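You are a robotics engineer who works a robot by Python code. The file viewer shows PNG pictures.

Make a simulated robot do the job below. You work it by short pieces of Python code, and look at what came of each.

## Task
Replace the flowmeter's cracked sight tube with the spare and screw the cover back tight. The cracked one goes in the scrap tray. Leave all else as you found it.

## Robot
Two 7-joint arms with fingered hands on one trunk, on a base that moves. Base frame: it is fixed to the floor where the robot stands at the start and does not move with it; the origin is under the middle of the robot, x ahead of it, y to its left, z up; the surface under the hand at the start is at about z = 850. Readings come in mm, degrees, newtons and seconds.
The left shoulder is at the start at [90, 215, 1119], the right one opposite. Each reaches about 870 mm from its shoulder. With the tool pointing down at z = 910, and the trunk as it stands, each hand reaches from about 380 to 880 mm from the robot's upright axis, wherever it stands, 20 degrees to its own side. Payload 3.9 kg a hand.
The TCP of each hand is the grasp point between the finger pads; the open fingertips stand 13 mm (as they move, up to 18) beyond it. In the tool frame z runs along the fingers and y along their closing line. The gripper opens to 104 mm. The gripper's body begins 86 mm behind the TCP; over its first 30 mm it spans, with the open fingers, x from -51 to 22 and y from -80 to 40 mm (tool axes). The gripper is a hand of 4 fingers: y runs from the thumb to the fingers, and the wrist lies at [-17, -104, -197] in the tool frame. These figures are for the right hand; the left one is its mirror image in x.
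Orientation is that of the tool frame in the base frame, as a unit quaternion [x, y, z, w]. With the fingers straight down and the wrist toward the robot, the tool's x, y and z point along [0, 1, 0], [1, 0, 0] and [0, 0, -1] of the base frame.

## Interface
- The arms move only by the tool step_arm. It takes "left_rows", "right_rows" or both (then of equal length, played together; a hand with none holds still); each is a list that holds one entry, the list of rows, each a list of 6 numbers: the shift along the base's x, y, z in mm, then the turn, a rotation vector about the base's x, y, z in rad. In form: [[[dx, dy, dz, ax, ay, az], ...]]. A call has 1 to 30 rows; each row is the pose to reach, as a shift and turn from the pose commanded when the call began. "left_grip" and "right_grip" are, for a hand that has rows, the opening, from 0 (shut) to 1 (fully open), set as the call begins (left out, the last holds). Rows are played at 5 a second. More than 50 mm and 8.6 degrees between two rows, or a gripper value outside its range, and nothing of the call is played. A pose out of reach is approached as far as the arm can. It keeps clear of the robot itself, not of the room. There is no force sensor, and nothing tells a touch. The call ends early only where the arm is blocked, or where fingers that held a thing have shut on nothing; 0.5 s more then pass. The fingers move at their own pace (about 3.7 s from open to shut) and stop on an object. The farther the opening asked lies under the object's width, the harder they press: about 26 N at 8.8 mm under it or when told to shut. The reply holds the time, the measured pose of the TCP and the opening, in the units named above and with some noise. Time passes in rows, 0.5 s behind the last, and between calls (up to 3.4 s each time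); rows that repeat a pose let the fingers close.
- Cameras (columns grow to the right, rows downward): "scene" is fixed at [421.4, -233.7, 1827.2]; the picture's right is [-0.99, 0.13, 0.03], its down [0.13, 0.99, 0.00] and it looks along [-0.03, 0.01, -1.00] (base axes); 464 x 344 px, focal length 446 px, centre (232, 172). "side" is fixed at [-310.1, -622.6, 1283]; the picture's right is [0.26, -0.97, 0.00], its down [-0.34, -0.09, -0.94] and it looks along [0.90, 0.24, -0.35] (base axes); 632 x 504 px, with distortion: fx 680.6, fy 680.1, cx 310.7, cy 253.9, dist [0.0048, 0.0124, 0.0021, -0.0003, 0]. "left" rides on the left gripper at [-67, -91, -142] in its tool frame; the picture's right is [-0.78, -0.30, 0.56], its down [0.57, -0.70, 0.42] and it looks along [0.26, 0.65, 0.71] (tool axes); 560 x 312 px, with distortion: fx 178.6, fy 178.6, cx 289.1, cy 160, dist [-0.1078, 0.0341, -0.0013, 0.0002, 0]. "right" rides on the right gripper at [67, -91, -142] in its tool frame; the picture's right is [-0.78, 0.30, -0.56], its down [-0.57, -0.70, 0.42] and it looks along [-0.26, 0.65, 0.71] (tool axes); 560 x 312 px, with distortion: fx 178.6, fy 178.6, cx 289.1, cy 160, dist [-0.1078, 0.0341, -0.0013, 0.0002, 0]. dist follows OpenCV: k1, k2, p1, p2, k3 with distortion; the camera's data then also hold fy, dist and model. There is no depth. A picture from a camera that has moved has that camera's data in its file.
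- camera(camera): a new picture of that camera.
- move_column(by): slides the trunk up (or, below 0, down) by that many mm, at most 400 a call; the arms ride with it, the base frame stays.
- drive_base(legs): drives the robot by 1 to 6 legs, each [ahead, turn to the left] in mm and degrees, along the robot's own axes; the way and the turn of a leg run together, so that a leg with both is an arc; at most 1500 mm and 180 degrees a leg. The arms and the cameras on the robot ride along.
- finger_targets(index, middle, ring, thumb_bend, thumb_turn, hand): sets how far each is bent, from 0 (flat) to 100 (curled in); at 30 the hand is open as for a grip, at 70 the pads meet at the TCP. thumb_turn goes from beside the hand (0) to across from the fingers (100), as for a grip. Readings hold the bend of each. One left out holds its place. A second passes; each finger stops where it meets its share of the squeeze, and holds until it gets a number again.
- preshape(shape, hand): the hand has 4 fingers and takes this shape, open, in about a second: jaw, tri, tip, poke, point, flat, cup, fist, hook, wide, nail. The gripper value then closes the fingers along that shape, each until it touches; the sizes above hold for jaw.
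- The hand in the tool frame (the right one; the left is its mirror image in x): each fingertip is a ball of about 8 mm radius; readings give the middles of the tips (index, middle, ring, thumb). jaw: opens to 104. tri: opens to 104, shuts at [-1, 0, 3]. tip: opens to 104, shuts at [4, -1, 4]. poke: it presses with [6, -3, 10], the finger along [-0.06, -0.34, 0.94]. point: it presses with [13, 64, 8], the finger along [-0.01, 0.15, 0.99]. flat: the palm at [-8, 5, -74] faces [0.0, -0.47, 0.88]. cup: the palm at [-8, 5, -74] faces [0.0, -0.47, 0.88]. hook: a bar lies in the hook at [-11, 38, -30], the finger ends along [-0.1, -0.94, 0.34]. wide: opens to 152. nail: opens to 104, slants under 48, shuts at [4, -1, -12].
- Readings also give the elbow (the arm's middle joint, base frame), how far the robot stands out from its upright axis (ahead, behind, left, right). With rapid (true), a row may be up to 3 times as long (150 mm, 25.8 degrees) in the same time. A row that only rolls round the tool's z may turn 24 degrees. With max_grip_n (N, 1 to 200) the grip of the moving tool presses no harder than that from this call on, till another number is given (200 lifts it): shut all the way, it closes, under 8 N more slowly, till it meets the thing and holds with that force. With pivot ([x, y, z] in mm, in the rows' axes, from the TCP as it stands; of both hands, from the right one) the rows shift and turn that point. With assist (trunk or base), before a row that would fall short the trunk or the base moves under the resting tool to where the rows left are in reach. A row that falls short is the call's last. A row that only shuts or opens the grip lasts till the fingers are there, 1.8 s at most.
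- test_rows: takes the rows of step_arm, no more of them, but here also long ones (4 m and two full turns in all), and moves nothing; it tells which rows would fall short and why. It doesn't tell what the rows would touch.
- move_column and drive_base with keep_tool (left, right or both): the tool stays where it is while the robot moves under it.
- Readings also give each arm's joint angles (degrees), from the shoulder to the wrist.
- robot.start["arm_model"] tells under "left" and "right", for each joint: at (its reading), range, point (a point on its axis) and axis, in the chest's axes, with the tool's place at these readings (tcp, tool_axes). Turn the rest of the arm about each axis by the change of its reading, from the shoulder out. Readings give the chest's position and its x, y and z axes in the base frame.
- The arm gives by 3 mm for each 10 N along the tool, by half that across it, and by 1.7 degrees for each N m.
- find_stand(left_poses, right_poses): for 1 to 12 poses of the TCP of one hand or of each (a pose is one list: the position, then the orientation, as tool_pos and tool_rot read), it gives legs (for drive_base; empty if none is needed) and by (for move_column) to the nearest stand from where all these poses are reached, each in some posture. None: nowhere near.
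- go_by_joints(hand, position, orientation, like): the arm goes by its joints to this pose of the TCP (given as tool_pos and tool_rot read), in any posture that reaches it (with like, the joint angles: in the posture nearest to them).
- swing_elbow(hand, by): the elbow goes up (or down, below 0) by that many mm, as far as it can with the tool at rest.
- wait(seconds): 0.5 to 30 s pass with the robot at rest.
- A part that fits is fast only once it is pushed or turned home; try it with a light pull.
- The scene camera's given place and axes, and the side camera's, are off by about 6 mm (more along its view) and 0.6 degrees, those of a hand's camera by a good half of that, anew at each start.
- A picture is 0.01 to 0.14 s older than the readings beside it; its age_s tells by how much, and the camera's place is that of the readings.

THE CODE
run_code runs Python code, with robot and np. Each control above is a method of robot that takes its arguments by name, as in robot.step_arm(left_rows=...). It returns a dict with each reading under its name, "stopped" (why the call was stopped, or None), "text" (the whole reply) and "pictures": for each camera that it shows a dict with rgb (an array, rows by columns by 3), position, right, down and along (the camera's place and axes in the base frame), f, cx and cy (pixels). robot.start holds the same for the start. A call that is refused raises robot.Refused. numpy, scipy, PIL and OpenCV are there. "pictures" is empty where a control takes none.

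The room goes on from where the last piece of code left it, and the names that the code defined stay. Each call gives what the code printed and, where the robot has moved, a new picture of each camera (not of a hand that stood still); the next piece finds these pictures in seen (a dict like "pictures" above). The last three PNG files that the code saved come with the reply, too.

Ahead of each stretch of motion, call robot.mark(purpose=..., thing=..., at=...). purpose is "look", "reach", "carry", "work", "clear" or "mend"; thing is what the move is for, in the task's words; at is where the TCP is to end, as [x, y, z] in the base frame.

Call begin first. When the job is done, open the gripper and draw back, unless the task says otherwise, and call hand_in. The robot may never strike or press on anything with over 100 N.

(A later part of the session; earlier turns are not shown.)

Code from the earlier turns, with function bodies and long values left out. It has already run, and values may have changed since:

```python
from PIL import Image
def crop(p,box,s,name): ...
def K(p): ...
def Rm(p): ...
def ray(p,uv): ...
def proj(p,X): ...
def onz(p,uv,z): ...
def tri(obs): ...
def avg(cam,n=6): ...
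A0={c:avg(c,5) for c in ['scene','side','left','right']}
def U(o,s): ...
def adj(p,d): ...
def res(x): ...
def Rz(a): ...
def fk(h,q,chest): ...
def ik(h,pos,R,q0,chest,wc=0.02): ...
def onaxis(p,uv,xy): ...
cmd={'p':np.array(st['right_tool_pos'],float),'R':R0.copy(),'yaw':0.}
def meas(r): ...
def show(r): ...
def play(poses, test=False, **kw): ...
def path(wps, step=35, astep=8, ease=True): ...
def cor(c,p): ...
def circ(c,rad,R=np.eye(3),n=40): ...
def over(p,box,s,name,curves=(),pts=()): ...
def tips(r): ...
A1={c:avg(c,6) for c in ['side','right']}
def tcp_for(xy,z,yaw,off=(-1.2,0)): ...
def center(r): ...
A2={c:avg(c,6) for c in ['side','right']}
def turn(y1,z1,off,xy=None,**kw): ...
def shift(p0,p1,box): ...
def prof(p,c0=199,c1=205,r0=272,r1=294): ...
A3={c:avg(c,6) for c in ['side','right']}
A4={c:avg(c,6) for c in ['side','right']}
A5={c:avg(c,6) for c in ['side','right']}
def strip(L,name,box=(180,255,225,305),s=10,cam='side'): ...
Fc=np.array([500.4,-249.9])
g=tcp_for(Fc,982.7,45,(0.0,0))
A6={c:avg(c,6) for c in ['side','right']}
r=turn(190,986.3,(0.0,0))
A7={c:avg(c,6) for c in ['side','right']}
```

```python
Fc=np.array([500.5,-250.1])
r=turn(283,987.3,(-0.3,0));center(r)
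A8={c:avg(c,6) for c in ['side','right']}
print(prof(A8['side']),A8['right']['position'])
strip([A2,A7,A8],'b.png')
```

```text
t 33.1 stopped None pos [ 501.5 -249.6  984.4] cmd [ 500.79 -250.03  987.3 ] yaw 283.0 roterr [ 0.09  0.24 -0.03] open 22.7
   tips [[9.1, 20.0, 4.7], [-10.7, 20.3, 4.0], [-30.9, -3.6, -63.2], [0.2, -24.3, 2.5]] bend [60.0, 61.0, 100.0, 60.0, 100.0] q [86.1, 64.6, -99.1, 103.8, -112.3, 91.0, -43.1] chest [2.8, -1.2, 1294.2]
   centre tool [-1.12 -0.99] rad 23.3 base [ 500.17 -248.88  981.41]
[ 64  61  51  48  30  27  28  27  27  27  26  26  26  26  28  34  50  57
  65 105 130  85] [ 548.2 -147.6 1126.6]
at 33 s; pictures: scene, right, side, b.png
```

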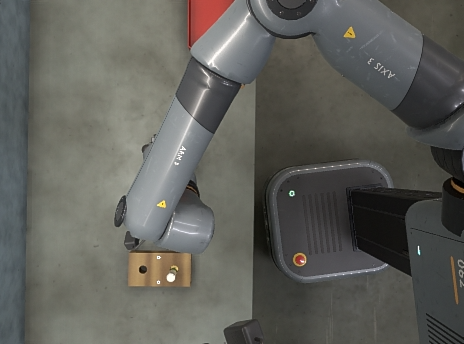

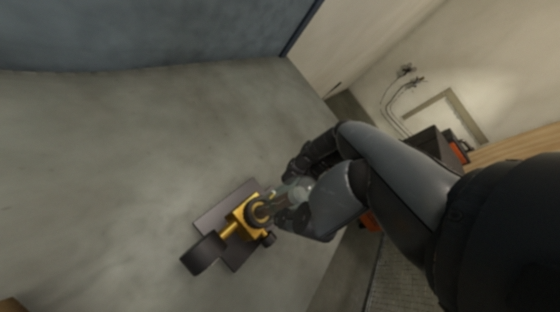

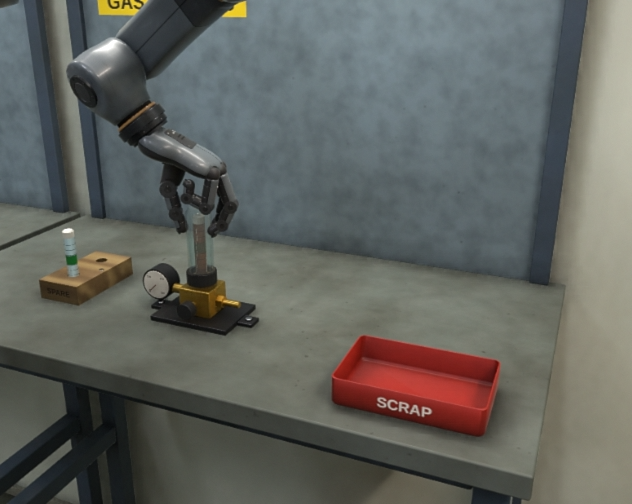

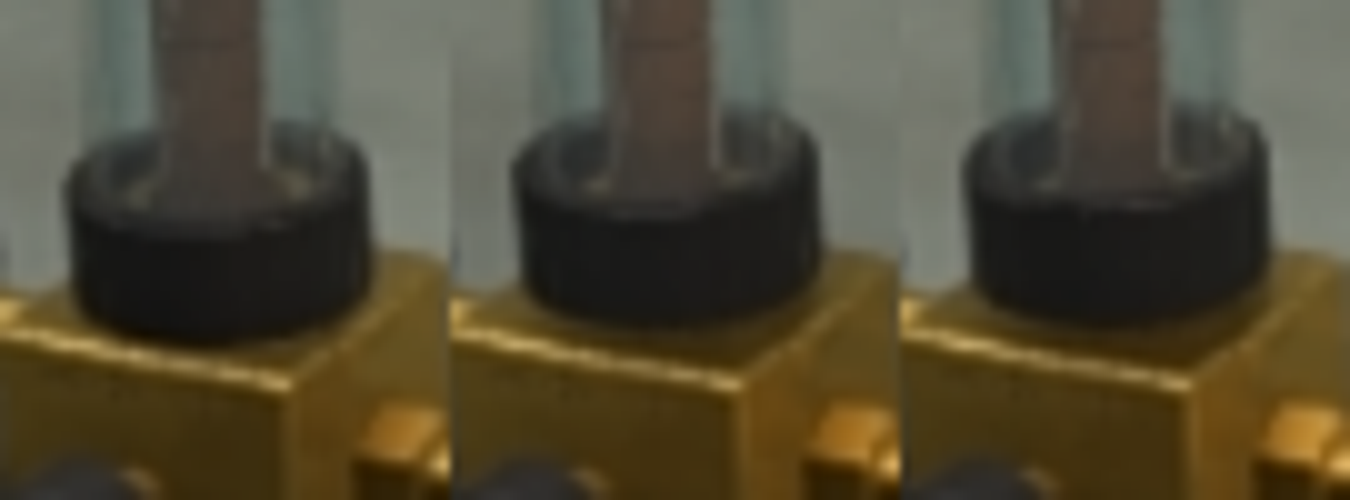

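```python
def edge(p):
    im=p['rgb'].astype(float);e=[]
    y=im[...,0]
    for c in range(194,212):
        col=y[281:293,c];d=np.median(y[281:284,c]);th=d+14
        k=np.argmax(col>th);e.append(281+k-1+(th-col[k-1])/(col[k]-col[k-1]))
    return np.array(e)
def topedge(p):
    y=p['rgb'].astype(float)[...,1];e=[]
    for c in list(range(189,195))+list(range(208,215)):
        col=y[260:276,c];th=np.median(y[258:262,c])-18
        k=np.argmax(col<th);e.append(260+k-1+(th-col[k-1])/(col[k]-col[k-1]))
    return np.array(e)
for n,a in [(0,A0),(0,A2),(135,A3),(320,A4),(320,A5),(320,A6),(465,A7),(558,A8)]:
    print(n,round((edge(A2['side'])-edge(a['side'])).mean()*1.52,2),round((topedge(A2['side'])-topedge(a['side'])).mean()*1.5,2))
strip([A6,A7,A8],'a.png',box=(235,160,325,235),s=6,cam='right')
```

```text
0 0.19 -0.13
0 0.0 0.0
135 0.45 0.84
320 1.6 1.73
320 1.64 1.71
320 1.48 1.71
465 2.27 2.56
558 2.51 3.05
at 33 s; pictures: a.png
```

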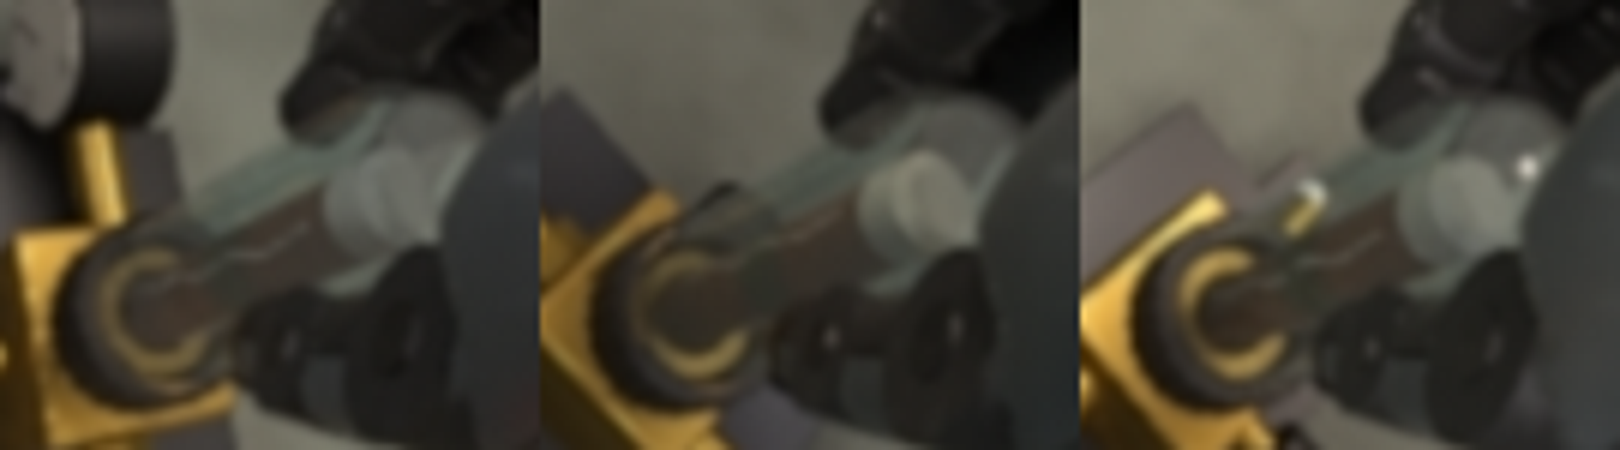

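```python
r=turn(368,987.7,(-0.3,0));center(r)
A9={c:avg(c,6) for c in ['side','right']}
def rise(a): print('rise',round((edge(A2['side'])-edge(a['side'])).mean()*1.52,2),round((topedge(A2['side'])-topedge(a['side'])).mean()*1.5,2),'camz-142',a['right']['position'][2]-142)
rise(A9)
strip([A2,A8,A9],'b.png')
```

```text
t 35.4 stopped None pos [ 500.4 -248.7  985.8] cmd [ 500.46 -249.8   987.7 ] yaw 368.0 roterr [-0.23 -0.26  0.28] open 22.7
   tips [[9.1, 20.0, 4.7], [-10.7, 20.3, 4.0], [-30.9, -3.6, -63.2], [0.2, -24.3, 2.5]] bend [60.0, 61.0, 100.0, 60.0, 100.0] q [89.8, 90.2, -110.2, 118.2, -123.8, 33.4, -120.4] chest [1.4, 1.0, 1294.1]
   centre tool [-1.12 -0.99] rad 23.3 base [ 499.59 -249.96  982.8 ]
rise 3.36 3.55 camz-142 985.3999999999999
at 35 s; pictures: scene, right, side, b.png
```

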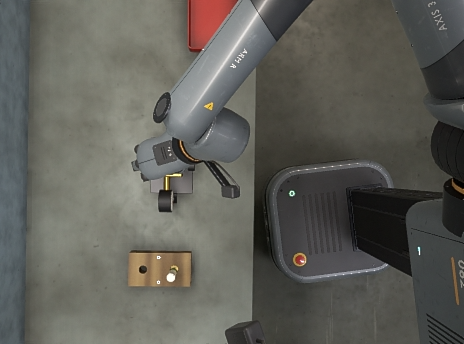

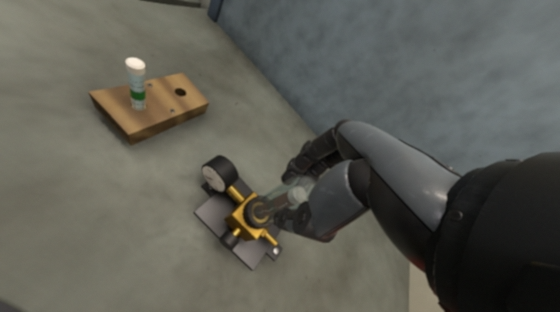

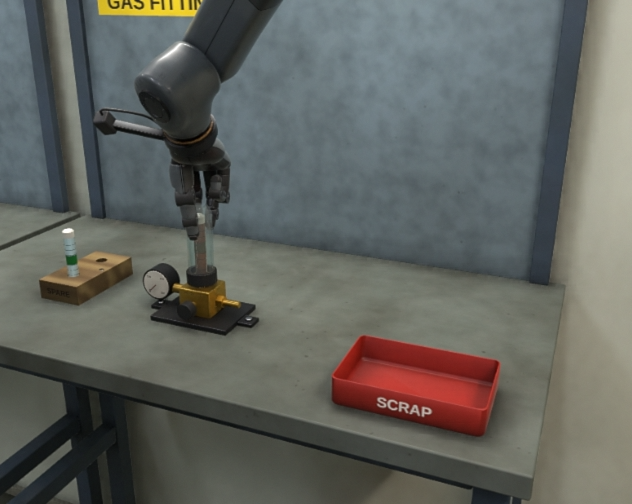

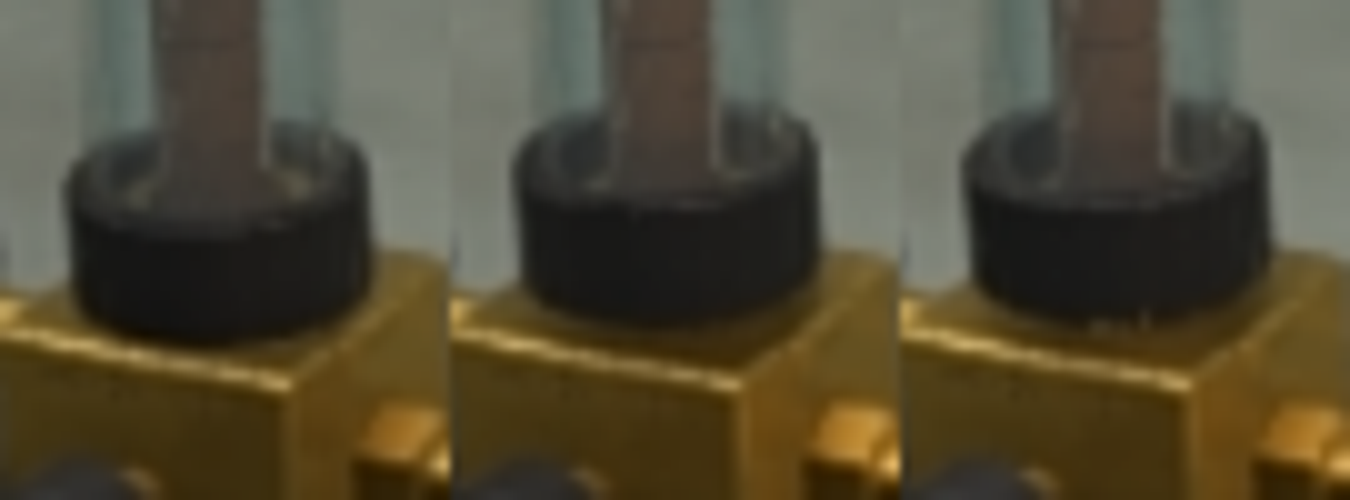

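```python
def roll(g,y1,step=20,pre=0,**kw):
    y0=cmd['yaw'];s=np.sign(y1-y0)
    n=int(np.ceil((abs(y1-y0)-16)/step))
    ys=[y0]*pre+list(np.linspace(y0+8*s,y1-8*s,n+1))+[y1]
    return play([(np.array(g,float),y) for y in ys],**kw)
g=np.r_[Fc,984.0]
r=roll(g,45,pre=4,right_grip=0.55)
assert not r['stopped']
r=play([(g,45)],right_grip=0.0);center(r)
A10={c:avg(c,6) for c in ['side','right']};rise(A10)
assert 20<r['right_opening']<34
r=roll(g+[0,0,2.8],150,step=15);center(r)
A11={c:avg(c,6) for c in ['side','right']};rise(A11)
strip([A2,A10,A11],'b.png')
```

```text
t 40.2 stopped None pos [ 499.5 -251.3  983.8] cmd [ 500.5 -250.1  984. ] yaw 45.0 roterr [-0.21  0.09  0.23] open 57.2
   tips [[9.8, 37.1, 4.3], [-11.1, 35.6, 4.4], [-30.4, -6.8, -53.7], [-0.5, -38.5, 2.8]] bend [48.0, 48.0, 95.0, 48.0, 100.0] q [56.8, 92.3, -83.8, 106.4, -63.9, 25.9, 141.5] chest [1.5, 0.2, 1295.2]
t 42.3 stopped None pos [ 499.9 -250.8  983.7] cmd [ 500.5 -250.1  984. ] yaw 45.0 roterr [-0.21  0.09  0.23] open 25.1
   tips [[8.8, 21.8, 4.0], [-11.5, 20.1, 3.9], [-30.7, -7.0, -59.8], [-1.4, -21.8, 3.0]] bend [59.0, 61.0, 99.0, 60.0, 100.0] q [56.7, 92.2, -83.7, 106.2, -63.7, 26.0, 141.2] chest [1.4, 0.3, 1295.2]
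   centre tool [0.34 0.79] rad 22.7 base [ 500.21 -250.01  980.7 ]
rise 3.4 3.52 camz-142 984.7
t 44.3 stopped None pos [ 501.1 -251.   984.4] cmd [ 500.5 -250.1  986.8] yaw 150.0 roterr [ 0.21 -0.14  0.26] open 24.8
   tips [[9.2, 21.1, 3.4], [-11.5, 20.1, 3.9], [-29.9, -5.3, -63.6], [-0.4, -21.8, 3.4]] bend [60.0, 61.0, 100.0, 60.0, 100.0] q [66.1, 62.4, -82.1, 69.2, -58.6, 94.5, 44.9] chest [2.0, -1.1, 1293.4]
   centre tool [-0.19  0.68] rad 22.5 base [ 500.61 -250.49  981.4 ]
rise 3.87 4.11 camz-142 983.8999999999999
at 44 s; pictures: scene, right, side, b.png
```

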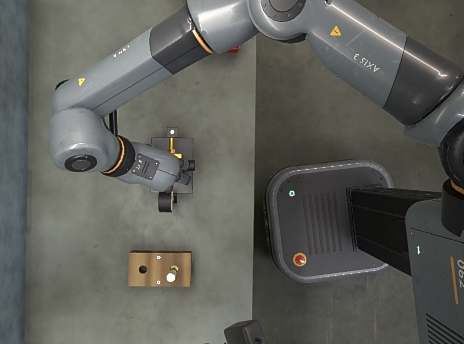

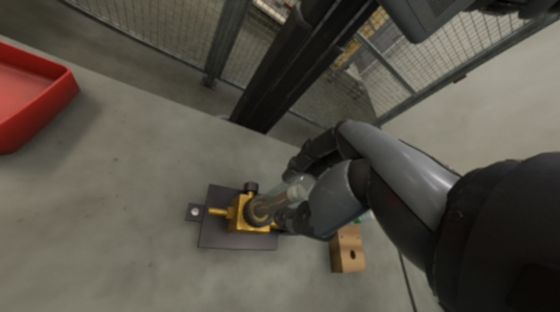

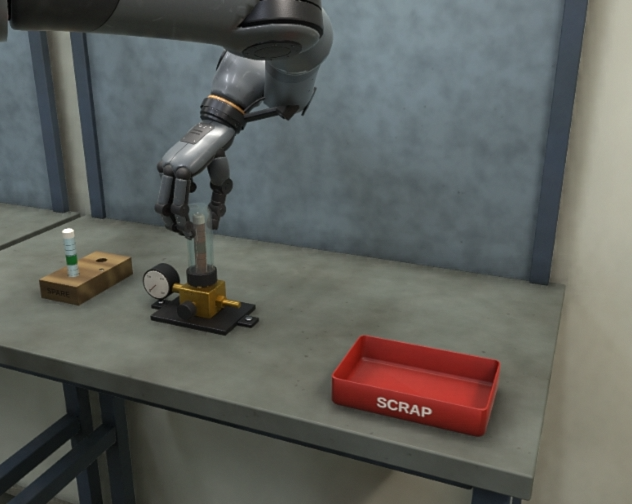

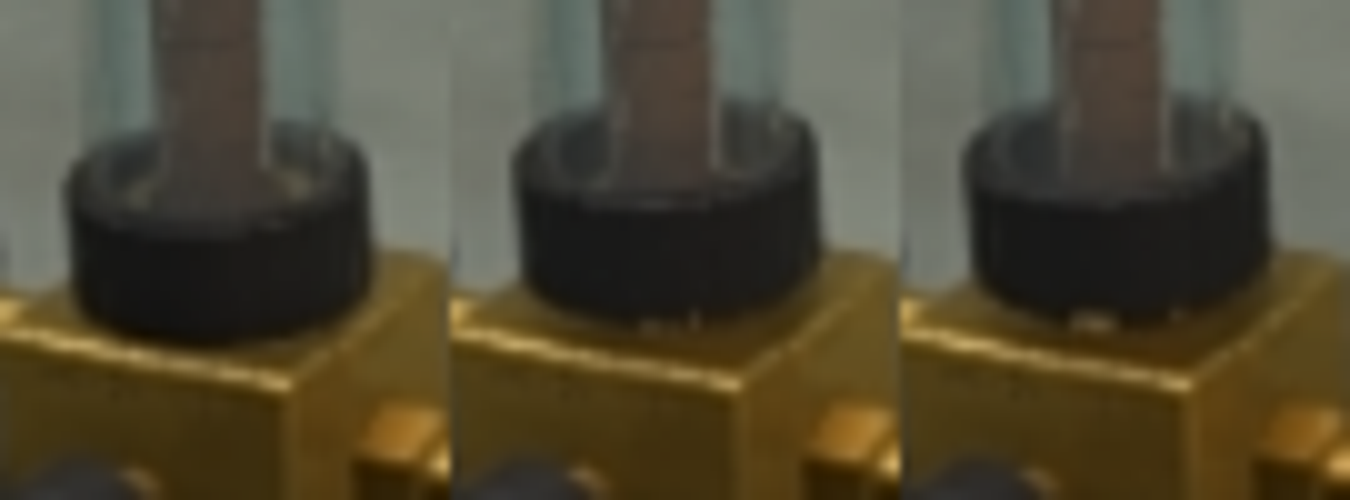

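```python
r=roll(g+[0,0,3.8],330,step=15);center(r)
A12={c:avg(c,6) for c in ['side','right']};rise(A12)
strip([A2,A11,A12],'b.png')
```

```text
t 47.3 stopped None pos [ 500.3 -250.7  986.1] cmd [ 500.5 -250.1  987.8] yaw 330.0 roterr [-0.33  0.34  0.51] open 23.8
   tips [[9.2, 21.1, 3.4], [-11.5, 20.1, 3.9], [-29.6, -4.4, -65.2], [-0.4, -21.8, 3.4]] bend [60.0, 61.0, 100.0, 60.0, 100.0] q [85.6, 80.0, -101.3, 119.6, -130.5, 66.0, -77.8] chest [2.1, 0.5, 1297.9]
   centre tool [-0.19  0.68] rad 22.5 base [ 500.78 -251.21  983.1 ]
rise 3.49 4.9 camz-142 985.6000000000001
at 47 s; pictures: scene, right, side, b.png
```

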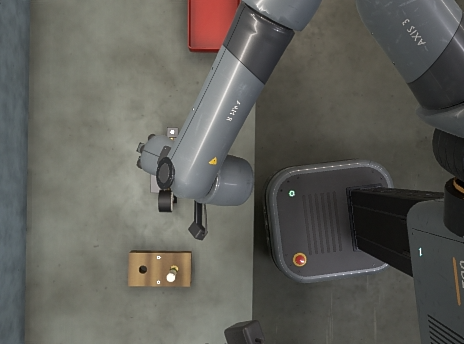

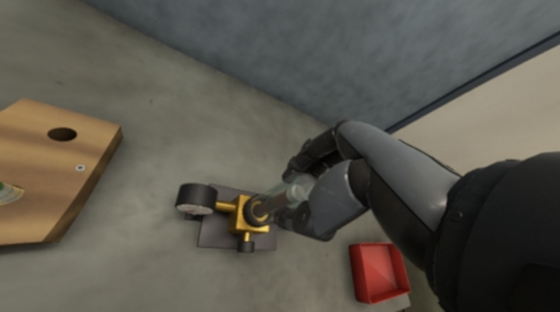

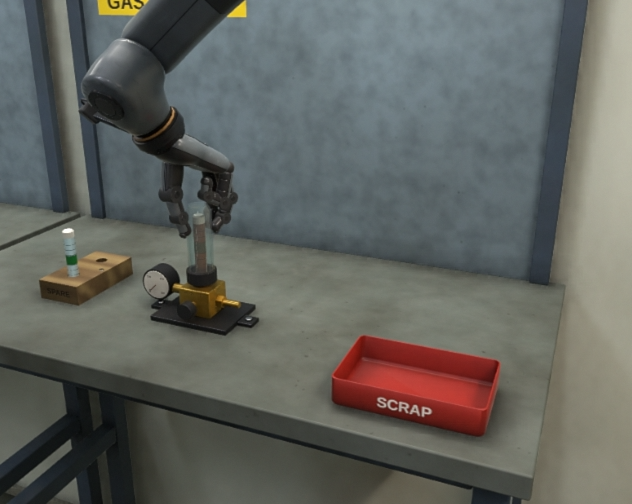

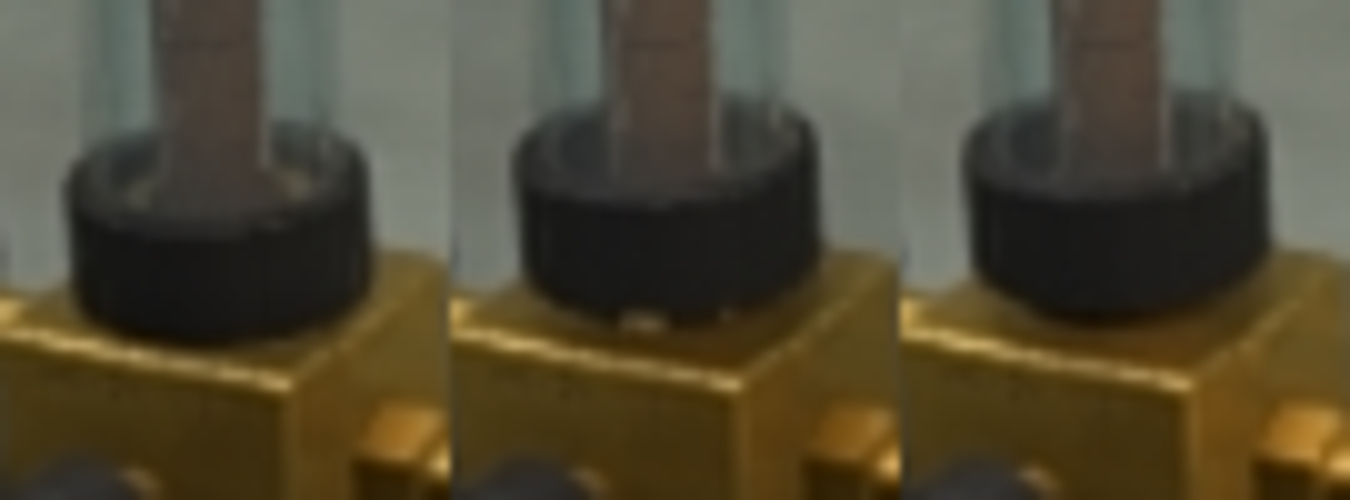

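```python
r=roll(g+[0,0,4.3],368,step=15);center(r)
A13={c:avg(c,6) for c in ['side','right']};rise(A13)
top=lambda a:(topedge(A2['side'])-topedge(a['side'])).mean()*1.5
if top(A13)<6.2:
    g=np.r_[Fc,985.5]
    r=roll(g,45,pre=4,right_grip=0.55)
    assert not r['stopped']
    r=play([(g,45)],right_grip=0.0);center(r)
    A14={c:avg(c,6) for c in ['side','right']};rise(A14)
    assert 20<r['right_opening']<34
    r=roll(g+[0,0,3.0],180,step=15);center(r)
    A15={c:avg(c,6) for c in ['side','right']};rise(A15)
    strip([A13,A14,A15],'b.png')
```

```text
t 48.4 stopped None pos [ 499.8 -250.2  986.2] cmd [ 500.5 -250.1  988.3] yaw 368.0 roterr [0.08 0.09 0.35] open 23.8
   tips [[9.2, 21.1, 3.4], [-11.5, 20.1, 3.9], [-29.6, -4.4, -65.2], [-0.4, -21.8, 3.4]] bend [60.0, 61.0, 100.0, 60.0, 100.0] q [85.9, 90.7, -106.6, 117.6, -122.8, 33.3, -122.4] chest [1.4, -0.4, 1298.1]
   centre tool [-0.19  0.68] rad 22.5 base [ 500.49 -250.28  983.2 ]
rise 3.65 5.15 camz-142 985.6000000000001
t 53.3 stopped None pos [ 499.4 -251.8  985.5] cmd [ 500.5 -250.1  985.5] yaw 45.0 roterr [-0.26 -0.02 -0.13] open 57.7
   tips [[10.1, 35.9, 3.5], [-11.2, 36.2, 4.1], [-30.0, -6.9, -54.2], [0.1, -37.0, 2.8]] bend [48.0, 49.0, 95.0, 48.0, 99.0] q [55.6, 92.1, -82.1, 106.1, -64.8, 26.4, 142.3] chest [0.8, -0.2, 1296.2]
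t 55.2 stopped None pos [ 500.8 -250.6  984.7] cmd [ 500.5 -250.1  985.5] yaw 45.0 roterr [-0.15 -0.06  0.23] open 25.1
   tips [[9.3, 20.8, 3.6], [-10.4, 21.1, 3.7], [-30.4, -7.1, -59.4], [0.3, -23.2, 3.1]] bend [60.0, 61.0, 98.0, 60.0, 100.0] q [55.4, 92.0, -82.0, 106.2, -64.6, 26.4, 141.9] chest [0.8, 0.1, 1296.2]
   centre tool [-0.87 -0.04] rad 23.2 base [ 501.39 -251.25  981.7 ]
rise 3.55 5.08 camz-142 986.8999999999999
t 57.7 stopped None pos [ 500.2 -250.5  989. ] cmd [ 500.5 -250.1  988.5] yaw 180.0 roterr [0.   0.   0.16] open 23.0
   tips [[9.3, 20.8, 3.6], [-10.4, 21.1, 3.7], [-30.2, -4.7, -64.5], [0.3, -23.2, 3.1]] bend [60.0, 61.0, 100.0, 60.0, 100.0] q [70.7, 56.9, -84.0, 68.0, -70.6, 104.8, 23.6] chest [0.7, -0.9, 1293.0]
   centre tool [-0.87 -0.04] rad 23.2 base [ 500.24 -249.63  986.  ]
rise 8.27 8.48 camz-142 989.5
at 58 s; pictures: scene, right, side, b.png
```

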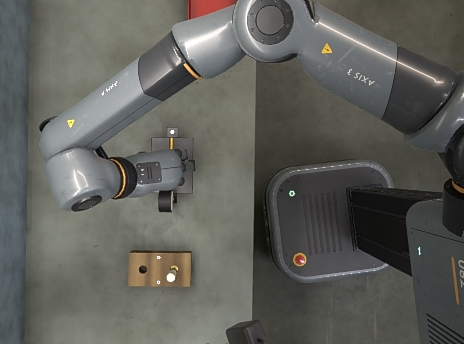

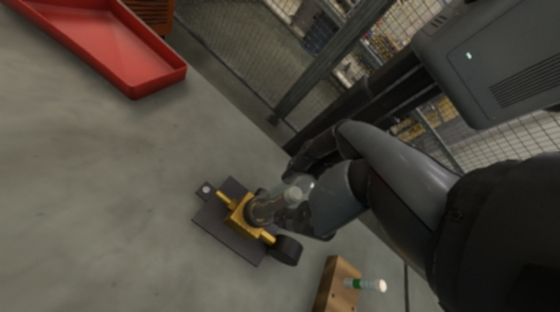

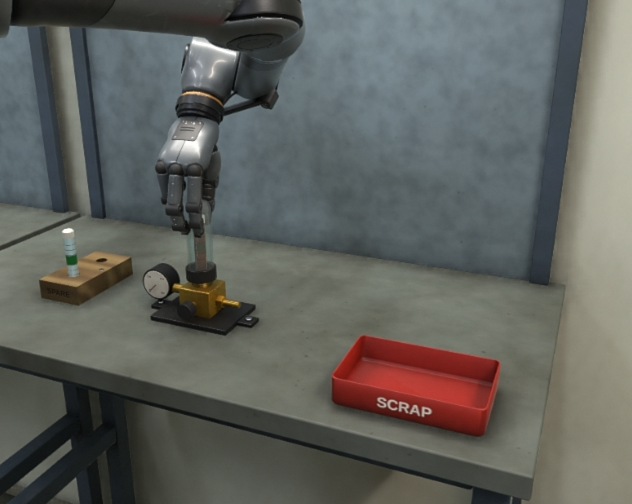

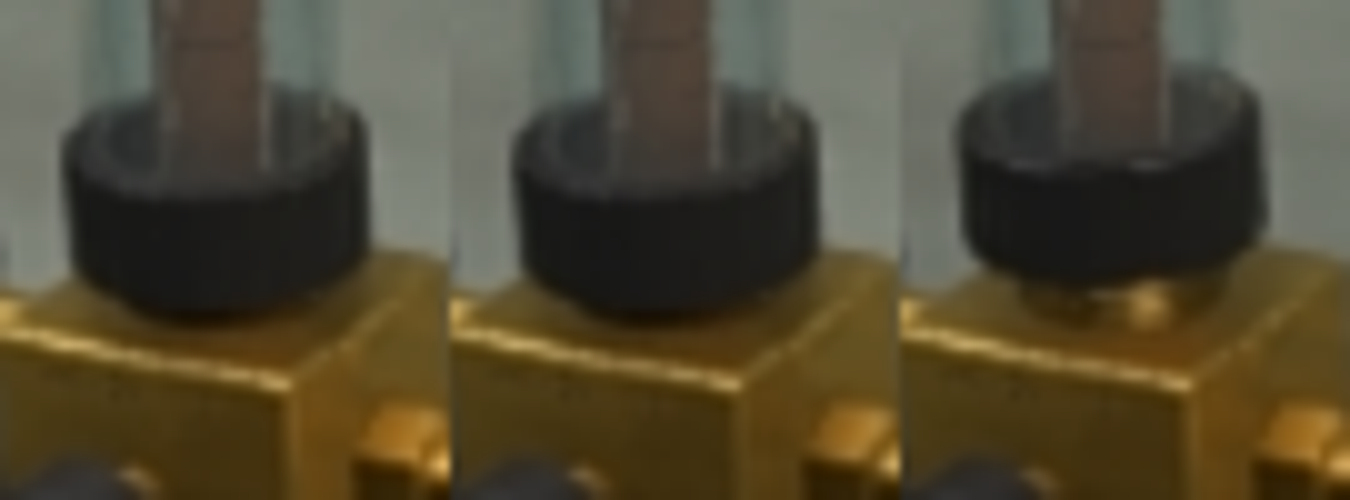

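```python
SP=np.array([540.,-385.])
robot.mark(purpose='carry',thing='cover',at=[540,-385,930])
up=[(np.r_[Fc,z],180) for z in (995,1010,1032,1056,1080,1097)]
sv=dict(cmd);cmd['p']=np.r_[Fc,1097.]
ps=up+path([(503,-260,1106,178),(522,-325,1095,166),(538,-378,1040,155),(540,-385,980,150),(540,-385,942,150)],step=32)
cmd.update(sv)
for p in ps: print(p)
t=play(ps,test=True)
if 'every row' in t['text']:
    r=play(ps);center(r)
    B0={c:avg(c,6) for c in ['side','right','scene']}
    p,R=meas(r)
    cv2_=[circ(p+[0,0,-80.3],21),circ(p+[0,0,-63.5],21),circ(np.r_[SP,850],21)]
    over(cor('side',B0['side']),(160,190,340,350),6,'a.png',cv2_)
    crop(B0['scene'],(145,140,200,195),14,'b.png')
```

```text
(array([ 500.5, -250.1,  995. ]), 180)
(array([ 500.5, -250.1, 1010. ]), 180)
(array([ 500.5, -250.1, 1032. ]), 180)
(array([ 500.5, -250.1, 1056. ]), 180)
(array([ 500.5, -250.1, 1080. ]), 180)
(array([ 500.5, -250.1, 1097. ]), 180)
(array([ 503.15, -260.56, 1106.  ]), 177.89132726370352)
(array([ 511.06, -288.42, 1103.39]), 172.74198548436897)
(array([ 519.23, -315.75, 1097.7 ]), 167.76995595546904)
(array([ 526.91, -341.34, 1086.58]), 162.93320668783718)
(array([ 533.29, -362.38, 1067.64]), 159.00858840783522)
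(array([ 537.74, -377.12, 1043.17]), 155.40032848367528)
(array([ 539.29, -382.52, 1014.64]), 152.05319628010204)
(array([ 539.98, -384.92,  985.66]), 150.07247216263528)
(array([ 540.  , -385.  ,  956.55]), 150.0)
(array([ 540., -385.,  942.]), 150.0)
every row is in reach
t 61.4 stopped None pos [ 539.1 -385.8  940.5] cmd [ 540. -385.  942.] yaw 150.0 roterr [0.04 0.16 0.  ] open 23.2
   tips [[9.2, 19.6, 3.6], [-10.4, 19.2, 4.4], [-30.2, -4.7, -64.5], [-1.3, -22.2, 2.9]] bend [60.0, 61.0, 100.0, 60.0, 100.0] q [65.8, 53.9, -92.4, 33.6, -56.4, 102.0, 17.4] chest [0.7, 0.3, 1294.9]
   centre tool [-0.2  -0.26] rad 22.0 base [ 539.41 -385.75  937.5 ]
at 61 s; pictures: scene, right, side, a.png, b.png
```

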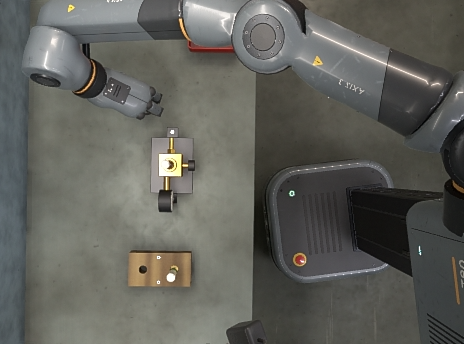

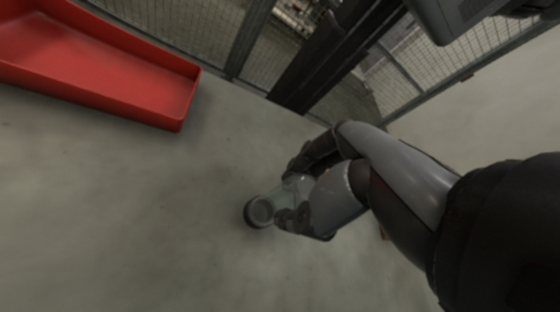

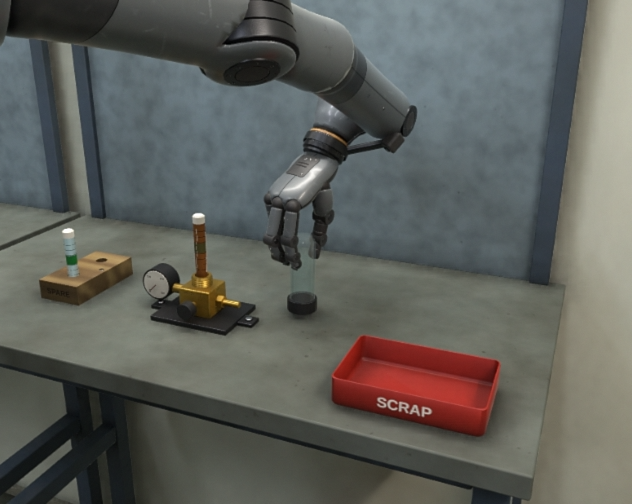

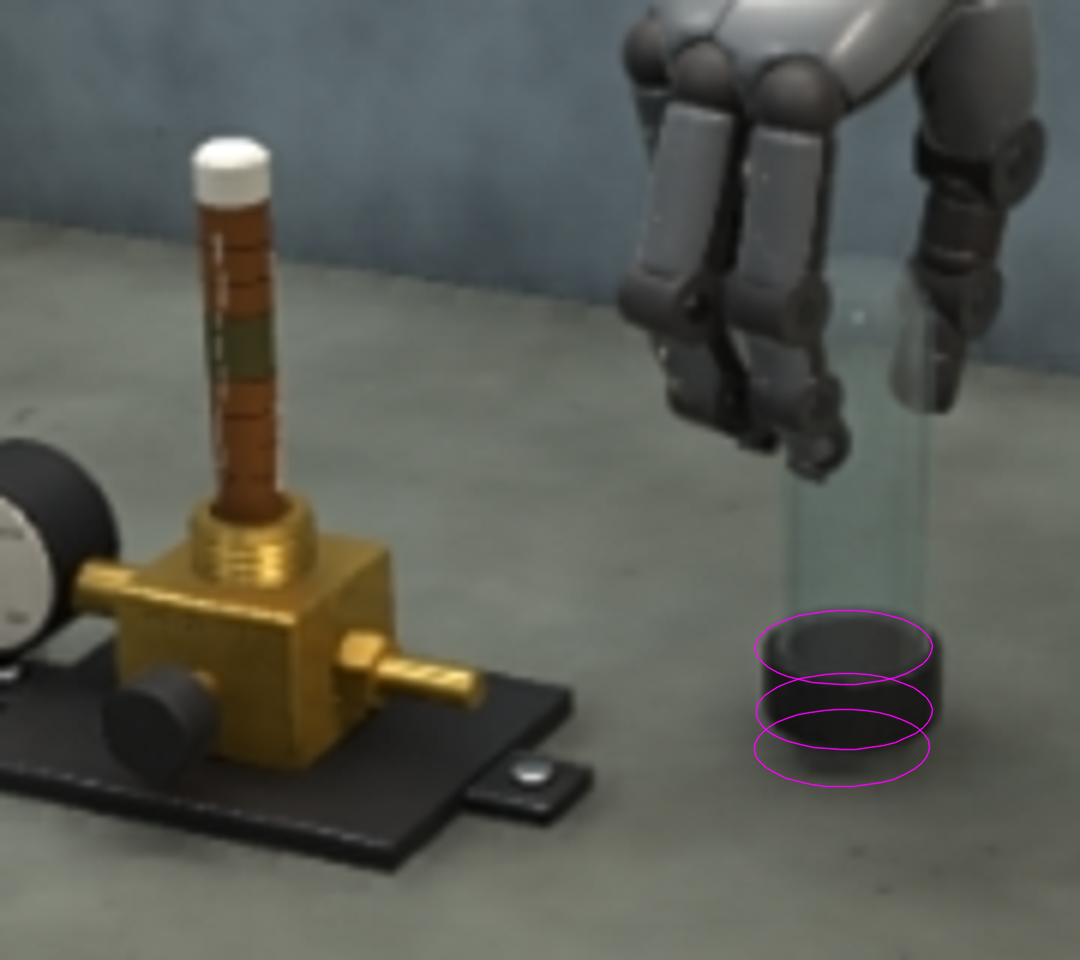

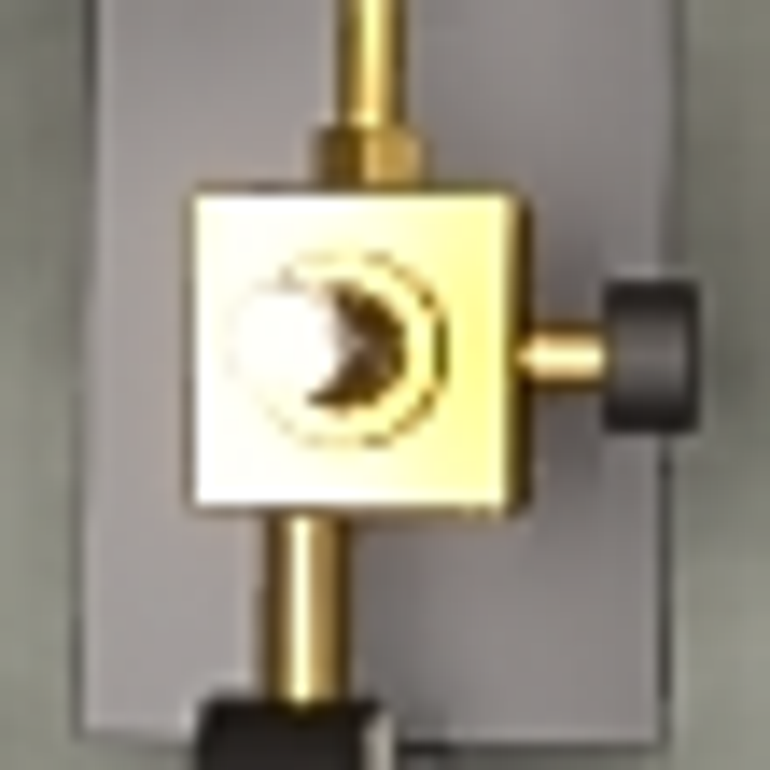

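```python
r=play([(np.r_[SP,z],150) for z in (937,933,930.3)]);center(r)
B1={c:avg(c,4) for c in ['side','right']}
robot.mark(purpose='clear',thing='cover',at=[540,-385,1000])
r=play([(cmd['p'],150)],right_grip=0.52)
print(r['right_opening'])
B2={c:avg(c,4) for c in ['side','right']}
strip([B0,B1,B2],'a.png',box=(278,225,328,330),s=8)
strip([B0,B1,B2],'b.png',box=(235,160,325,235),s=6,cam='right')
```

```text
t 62.5 stopped None pos [ 540.1 -385.1  932.6] cmd [ 540.  -385.   930.3] yaw 150.0 roterr [-0.06  0.1   0.  ] open 23.4
   tips [[9.2, 19.6, 3.6], [-10.4, 19.2, 4.4], [-30.2, -4.7, -64.5], [1.0, -23.1, 3.2]] bend [60.0, 61.0, 100.0, 60.0, 100.0] q [65.1, 52.3, -92.6, 31.1, -56.4, 101.8, 16.4] chest [-0.4, 0.9, 1294.6]
   centre tool [-0.19 -0.73] rad 22.4 base [ 540.83 -385.31  929.6 ]
t 63.9 stopped None pos [ 540.3 -384.8  931.4] cmd [ 540.  -385.   930.3] yaw 150.0 roterr [-0.06  0.1   0.  ] open 53.7
   tips [[9.9, 35.5, 4.4], [-11.0, 33.7, 3.6], [-30.4, -6.8, -55.3], [0.4, -35.7, 3.0]] bend [49.0, 50.0, 96.0, 49.0, 100.0] q [65.0, 52.2, -92.6, 31.1, -56.4, 101.7, 16.3] chest [0.7, -0.2, 1294.1]
53.7
at 64 s; pictures: scene, right, side, a.png, b.png
```

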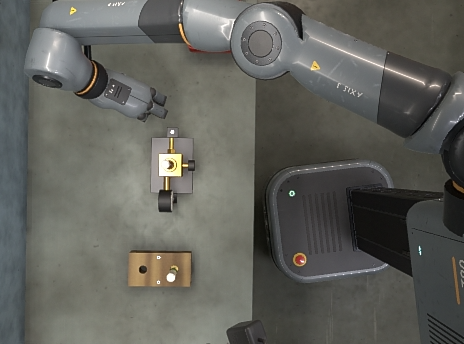

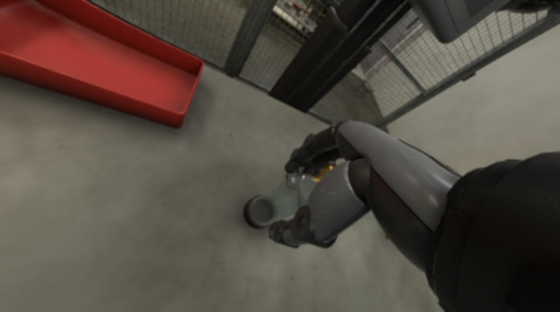

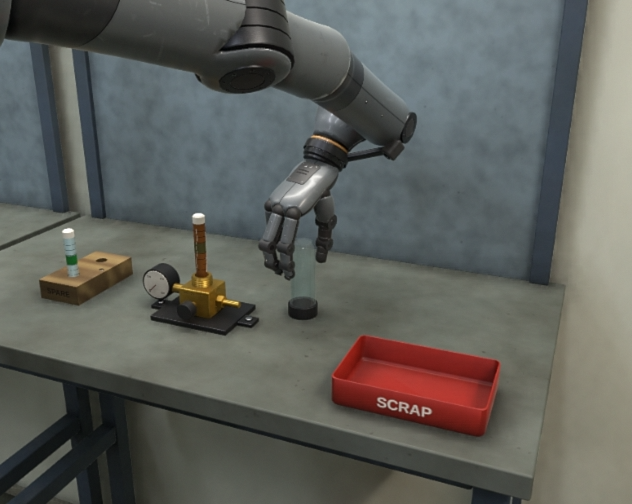

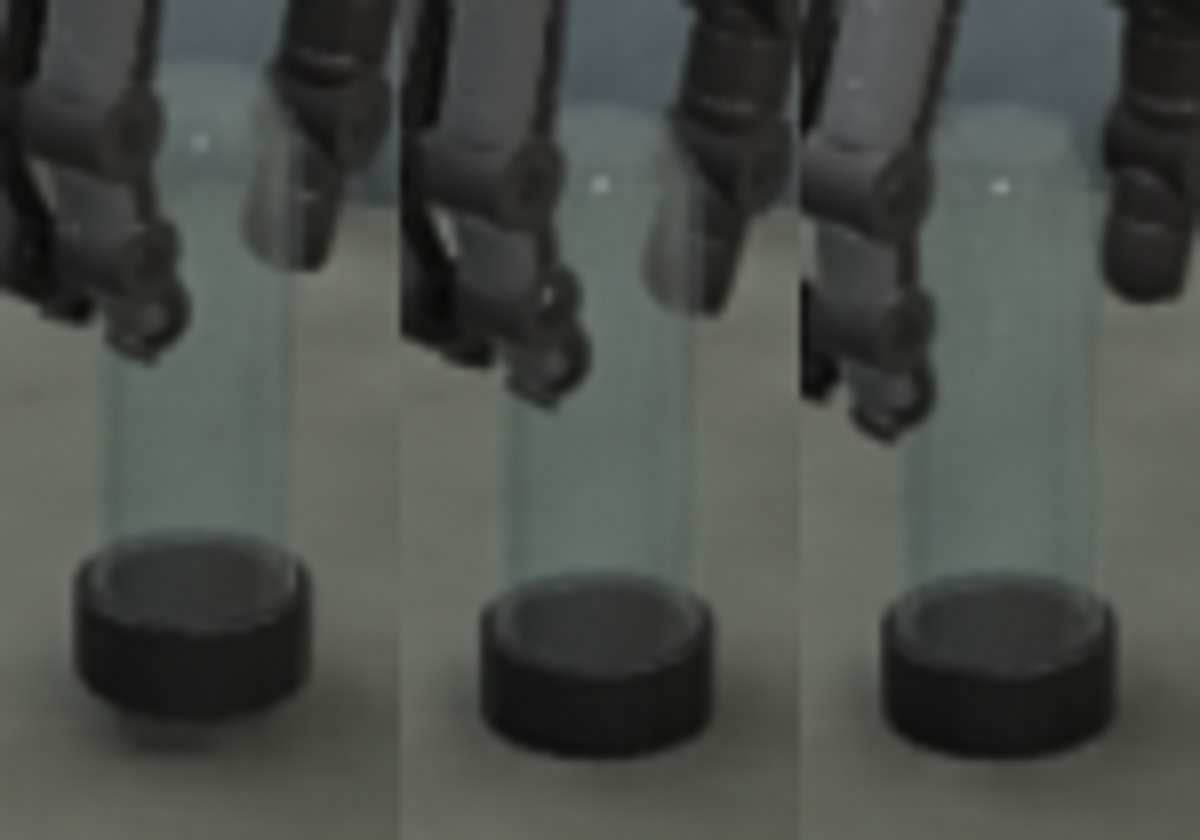

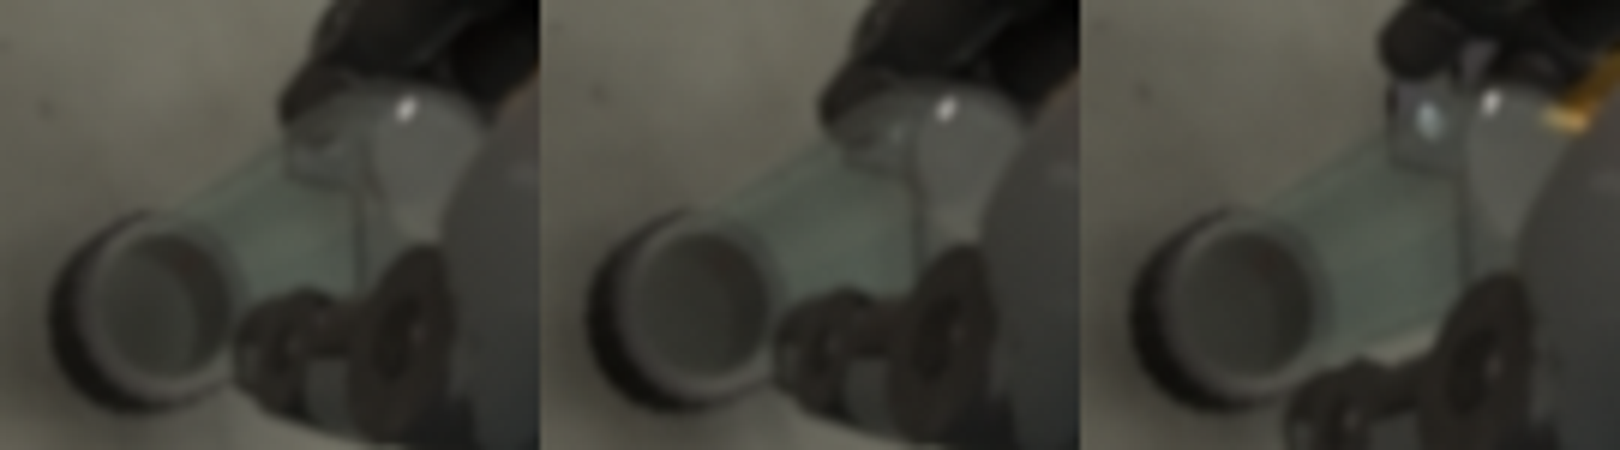

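```python
TO=(-1.6,1.0)
gT=tcp_for(Fc,986,120,TO);print(gT)
robot.mark(purpose='reach',thing='cracked sight tube',at=[float(x) for x in gT])
ps=path([(540,-385,975,150),(536,-372,1015,146),(520,-320,1036,133),(gT[0]+1,gT[1]-4,1028,121),(gT[0],gT[1],1010,120),(*gT,120)],step=26)
t=play(ps,test=True)
assert 'every row' in t['text']
r=play(ps)
T0={c:avg(c,6) for c in ['side','right']}
r=play([(gT,120)],right_grip=0.0,max_grip_n=16);center(r)
T1={c:avg(c,6) for c in ['side','right']}
strip([T0,T1],'a.png',box=(160,185,240,305),s=7)
strip([T0,T1],'b.png',box=(235,150,325,245),s=7,cam='right')
```

```text
[ 499.61 -251.77  986.  ]
every row is in reach
t 66.6 stopped None pos [ 498.4 -252.7  986.1] cmd [ 499.61 -251.77  986.  ] yaw 120.0 roterr [-0.28  0.16  0.27] open 53.7
   tips [[9.9, 35.5, 4.4], [-10.9, 35.0, 4.1], [-30.0, -6.6, -54.4], [0.4, -35.7, 3.0]] bend [49.0, 50.0, 95.0, 50.0, 100.0] q [65.3, 71.9, -86.8, 77.8, -46.3, 76.8, 64.9] chest [0.6, -0.2, 1294.1]
t 69.1 stopped None pos [ 498.4 -252.5  986.2] cmd [ 499.61 -251.77  986.  ] yaw 120.0 roterr [-0.14  0.08  0.27] open 6.4
   tips [[7.1, 6.0, 3.1], [-10.9, 10.3, 4.5], [-30.6, -6.9, -58.9], [-0.3, -14.1, 2.3]] bend [71.0, 68.0, 99.0, 65.0, 100.0] q [65.2, 72.0, -86.8, 77.9, -46.3, 76.8, 64.8] chest [0.6, -0.1, 1294.1]
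   centre tool [-4.15 -1.27] rad 13.4 base [ 502.62 -251.51  983.19]
at 69 s; pictures: scene, right, side, a.png, b.png
```

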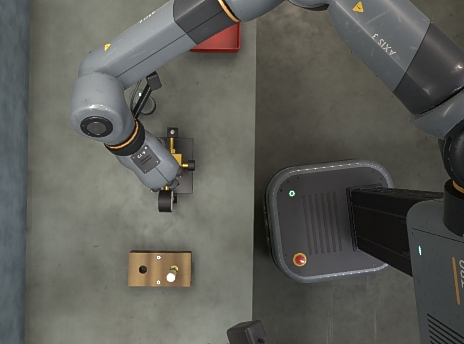

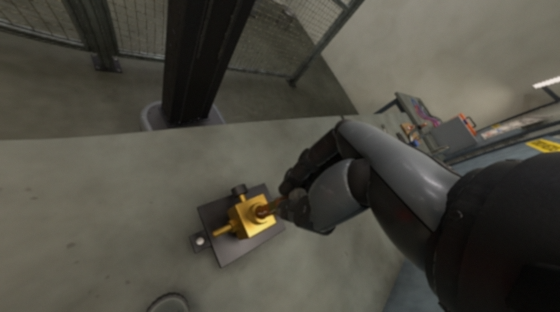

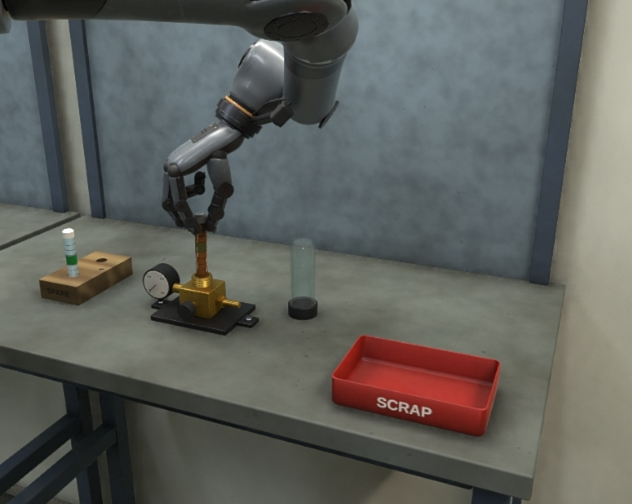

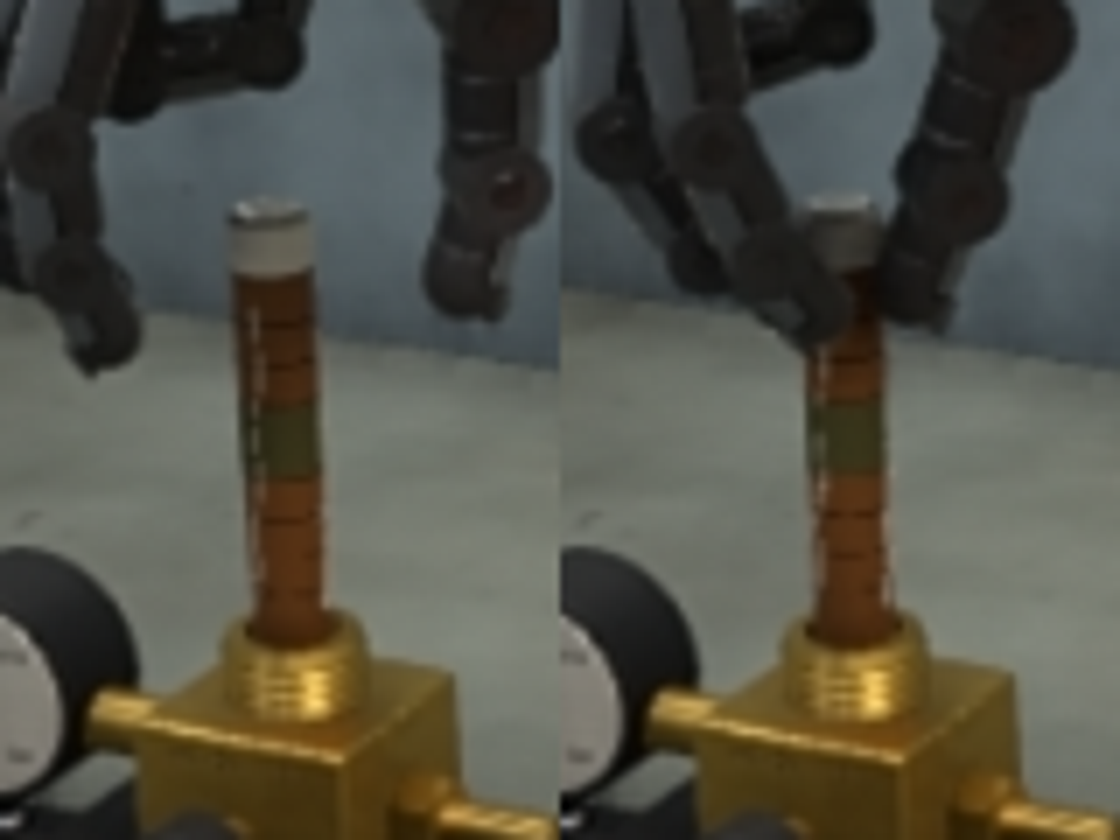

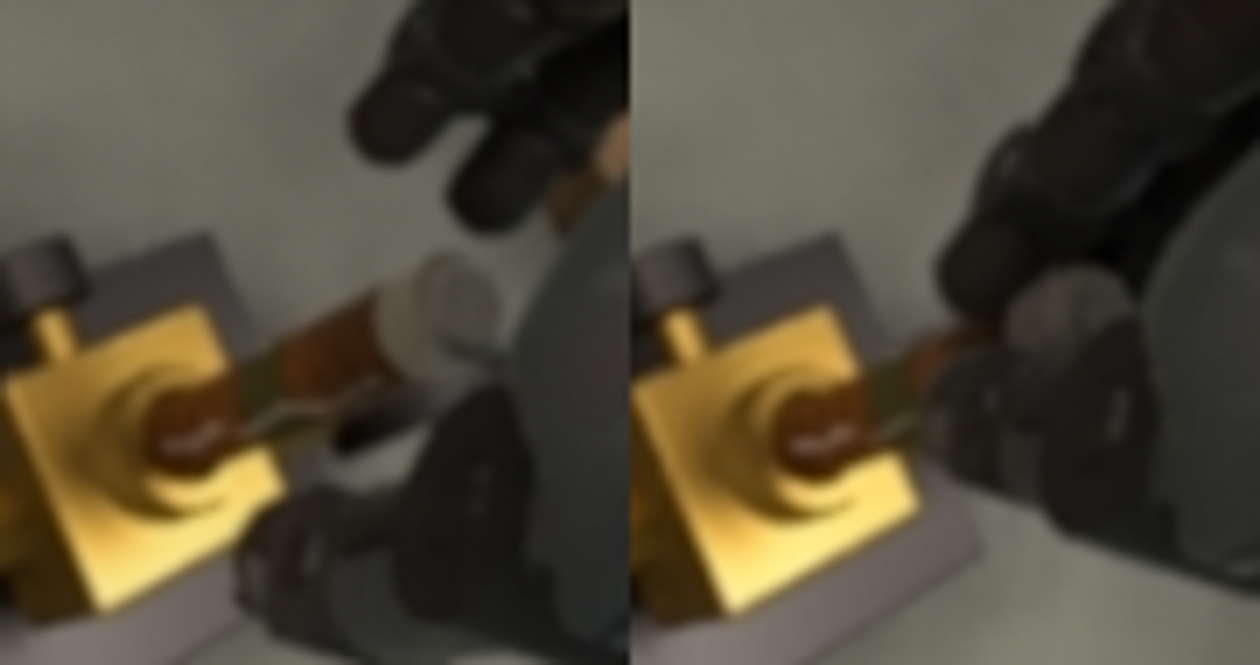

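```python
robot.mark(purpose='work',thing='cracked sight tube',at=[float(gT[0]),float(gT[1]),1026])
r=play([(gT+[0,0,z],120) for z in (3,7,12,19,28,40)]);center(r)
T2={c:avg(c,6) for c in ['side','right']}
strip([T1,T2],'a.png',box=(160,165,240,305),s=7)
strip([T1,T2],'b.png',box=(225,150,325,245),s=7,cam='right')
```

```text
t 70.8 stopped None pos [ 498.4 -251.6 1026.4] cmd [ 499.61 -251.77 1026.  ] yaw 120.0 roterr [-0.14  0.08  0.27] open 6.4
   tips [[7.1, 6.0, 3.1], [-10.9, 10.3, 4.5], [-30.3, -5.3, -62.5], [-0.3, -14.1, 2.3]] bend [71.0, 68.0, 100.0, 65.0, 100.0] q [68.0, 74.7, -85.2, 80.5, -46.0, 79.7, 67.8] chest [0.7, -0.1, 1294.1]
   centre tool [-4.15 -1.27] rad 13.4 base [ 502.62 -250.61 1023.39]
at 71 s; pictures: scene, right, side, a.png, b.png
```

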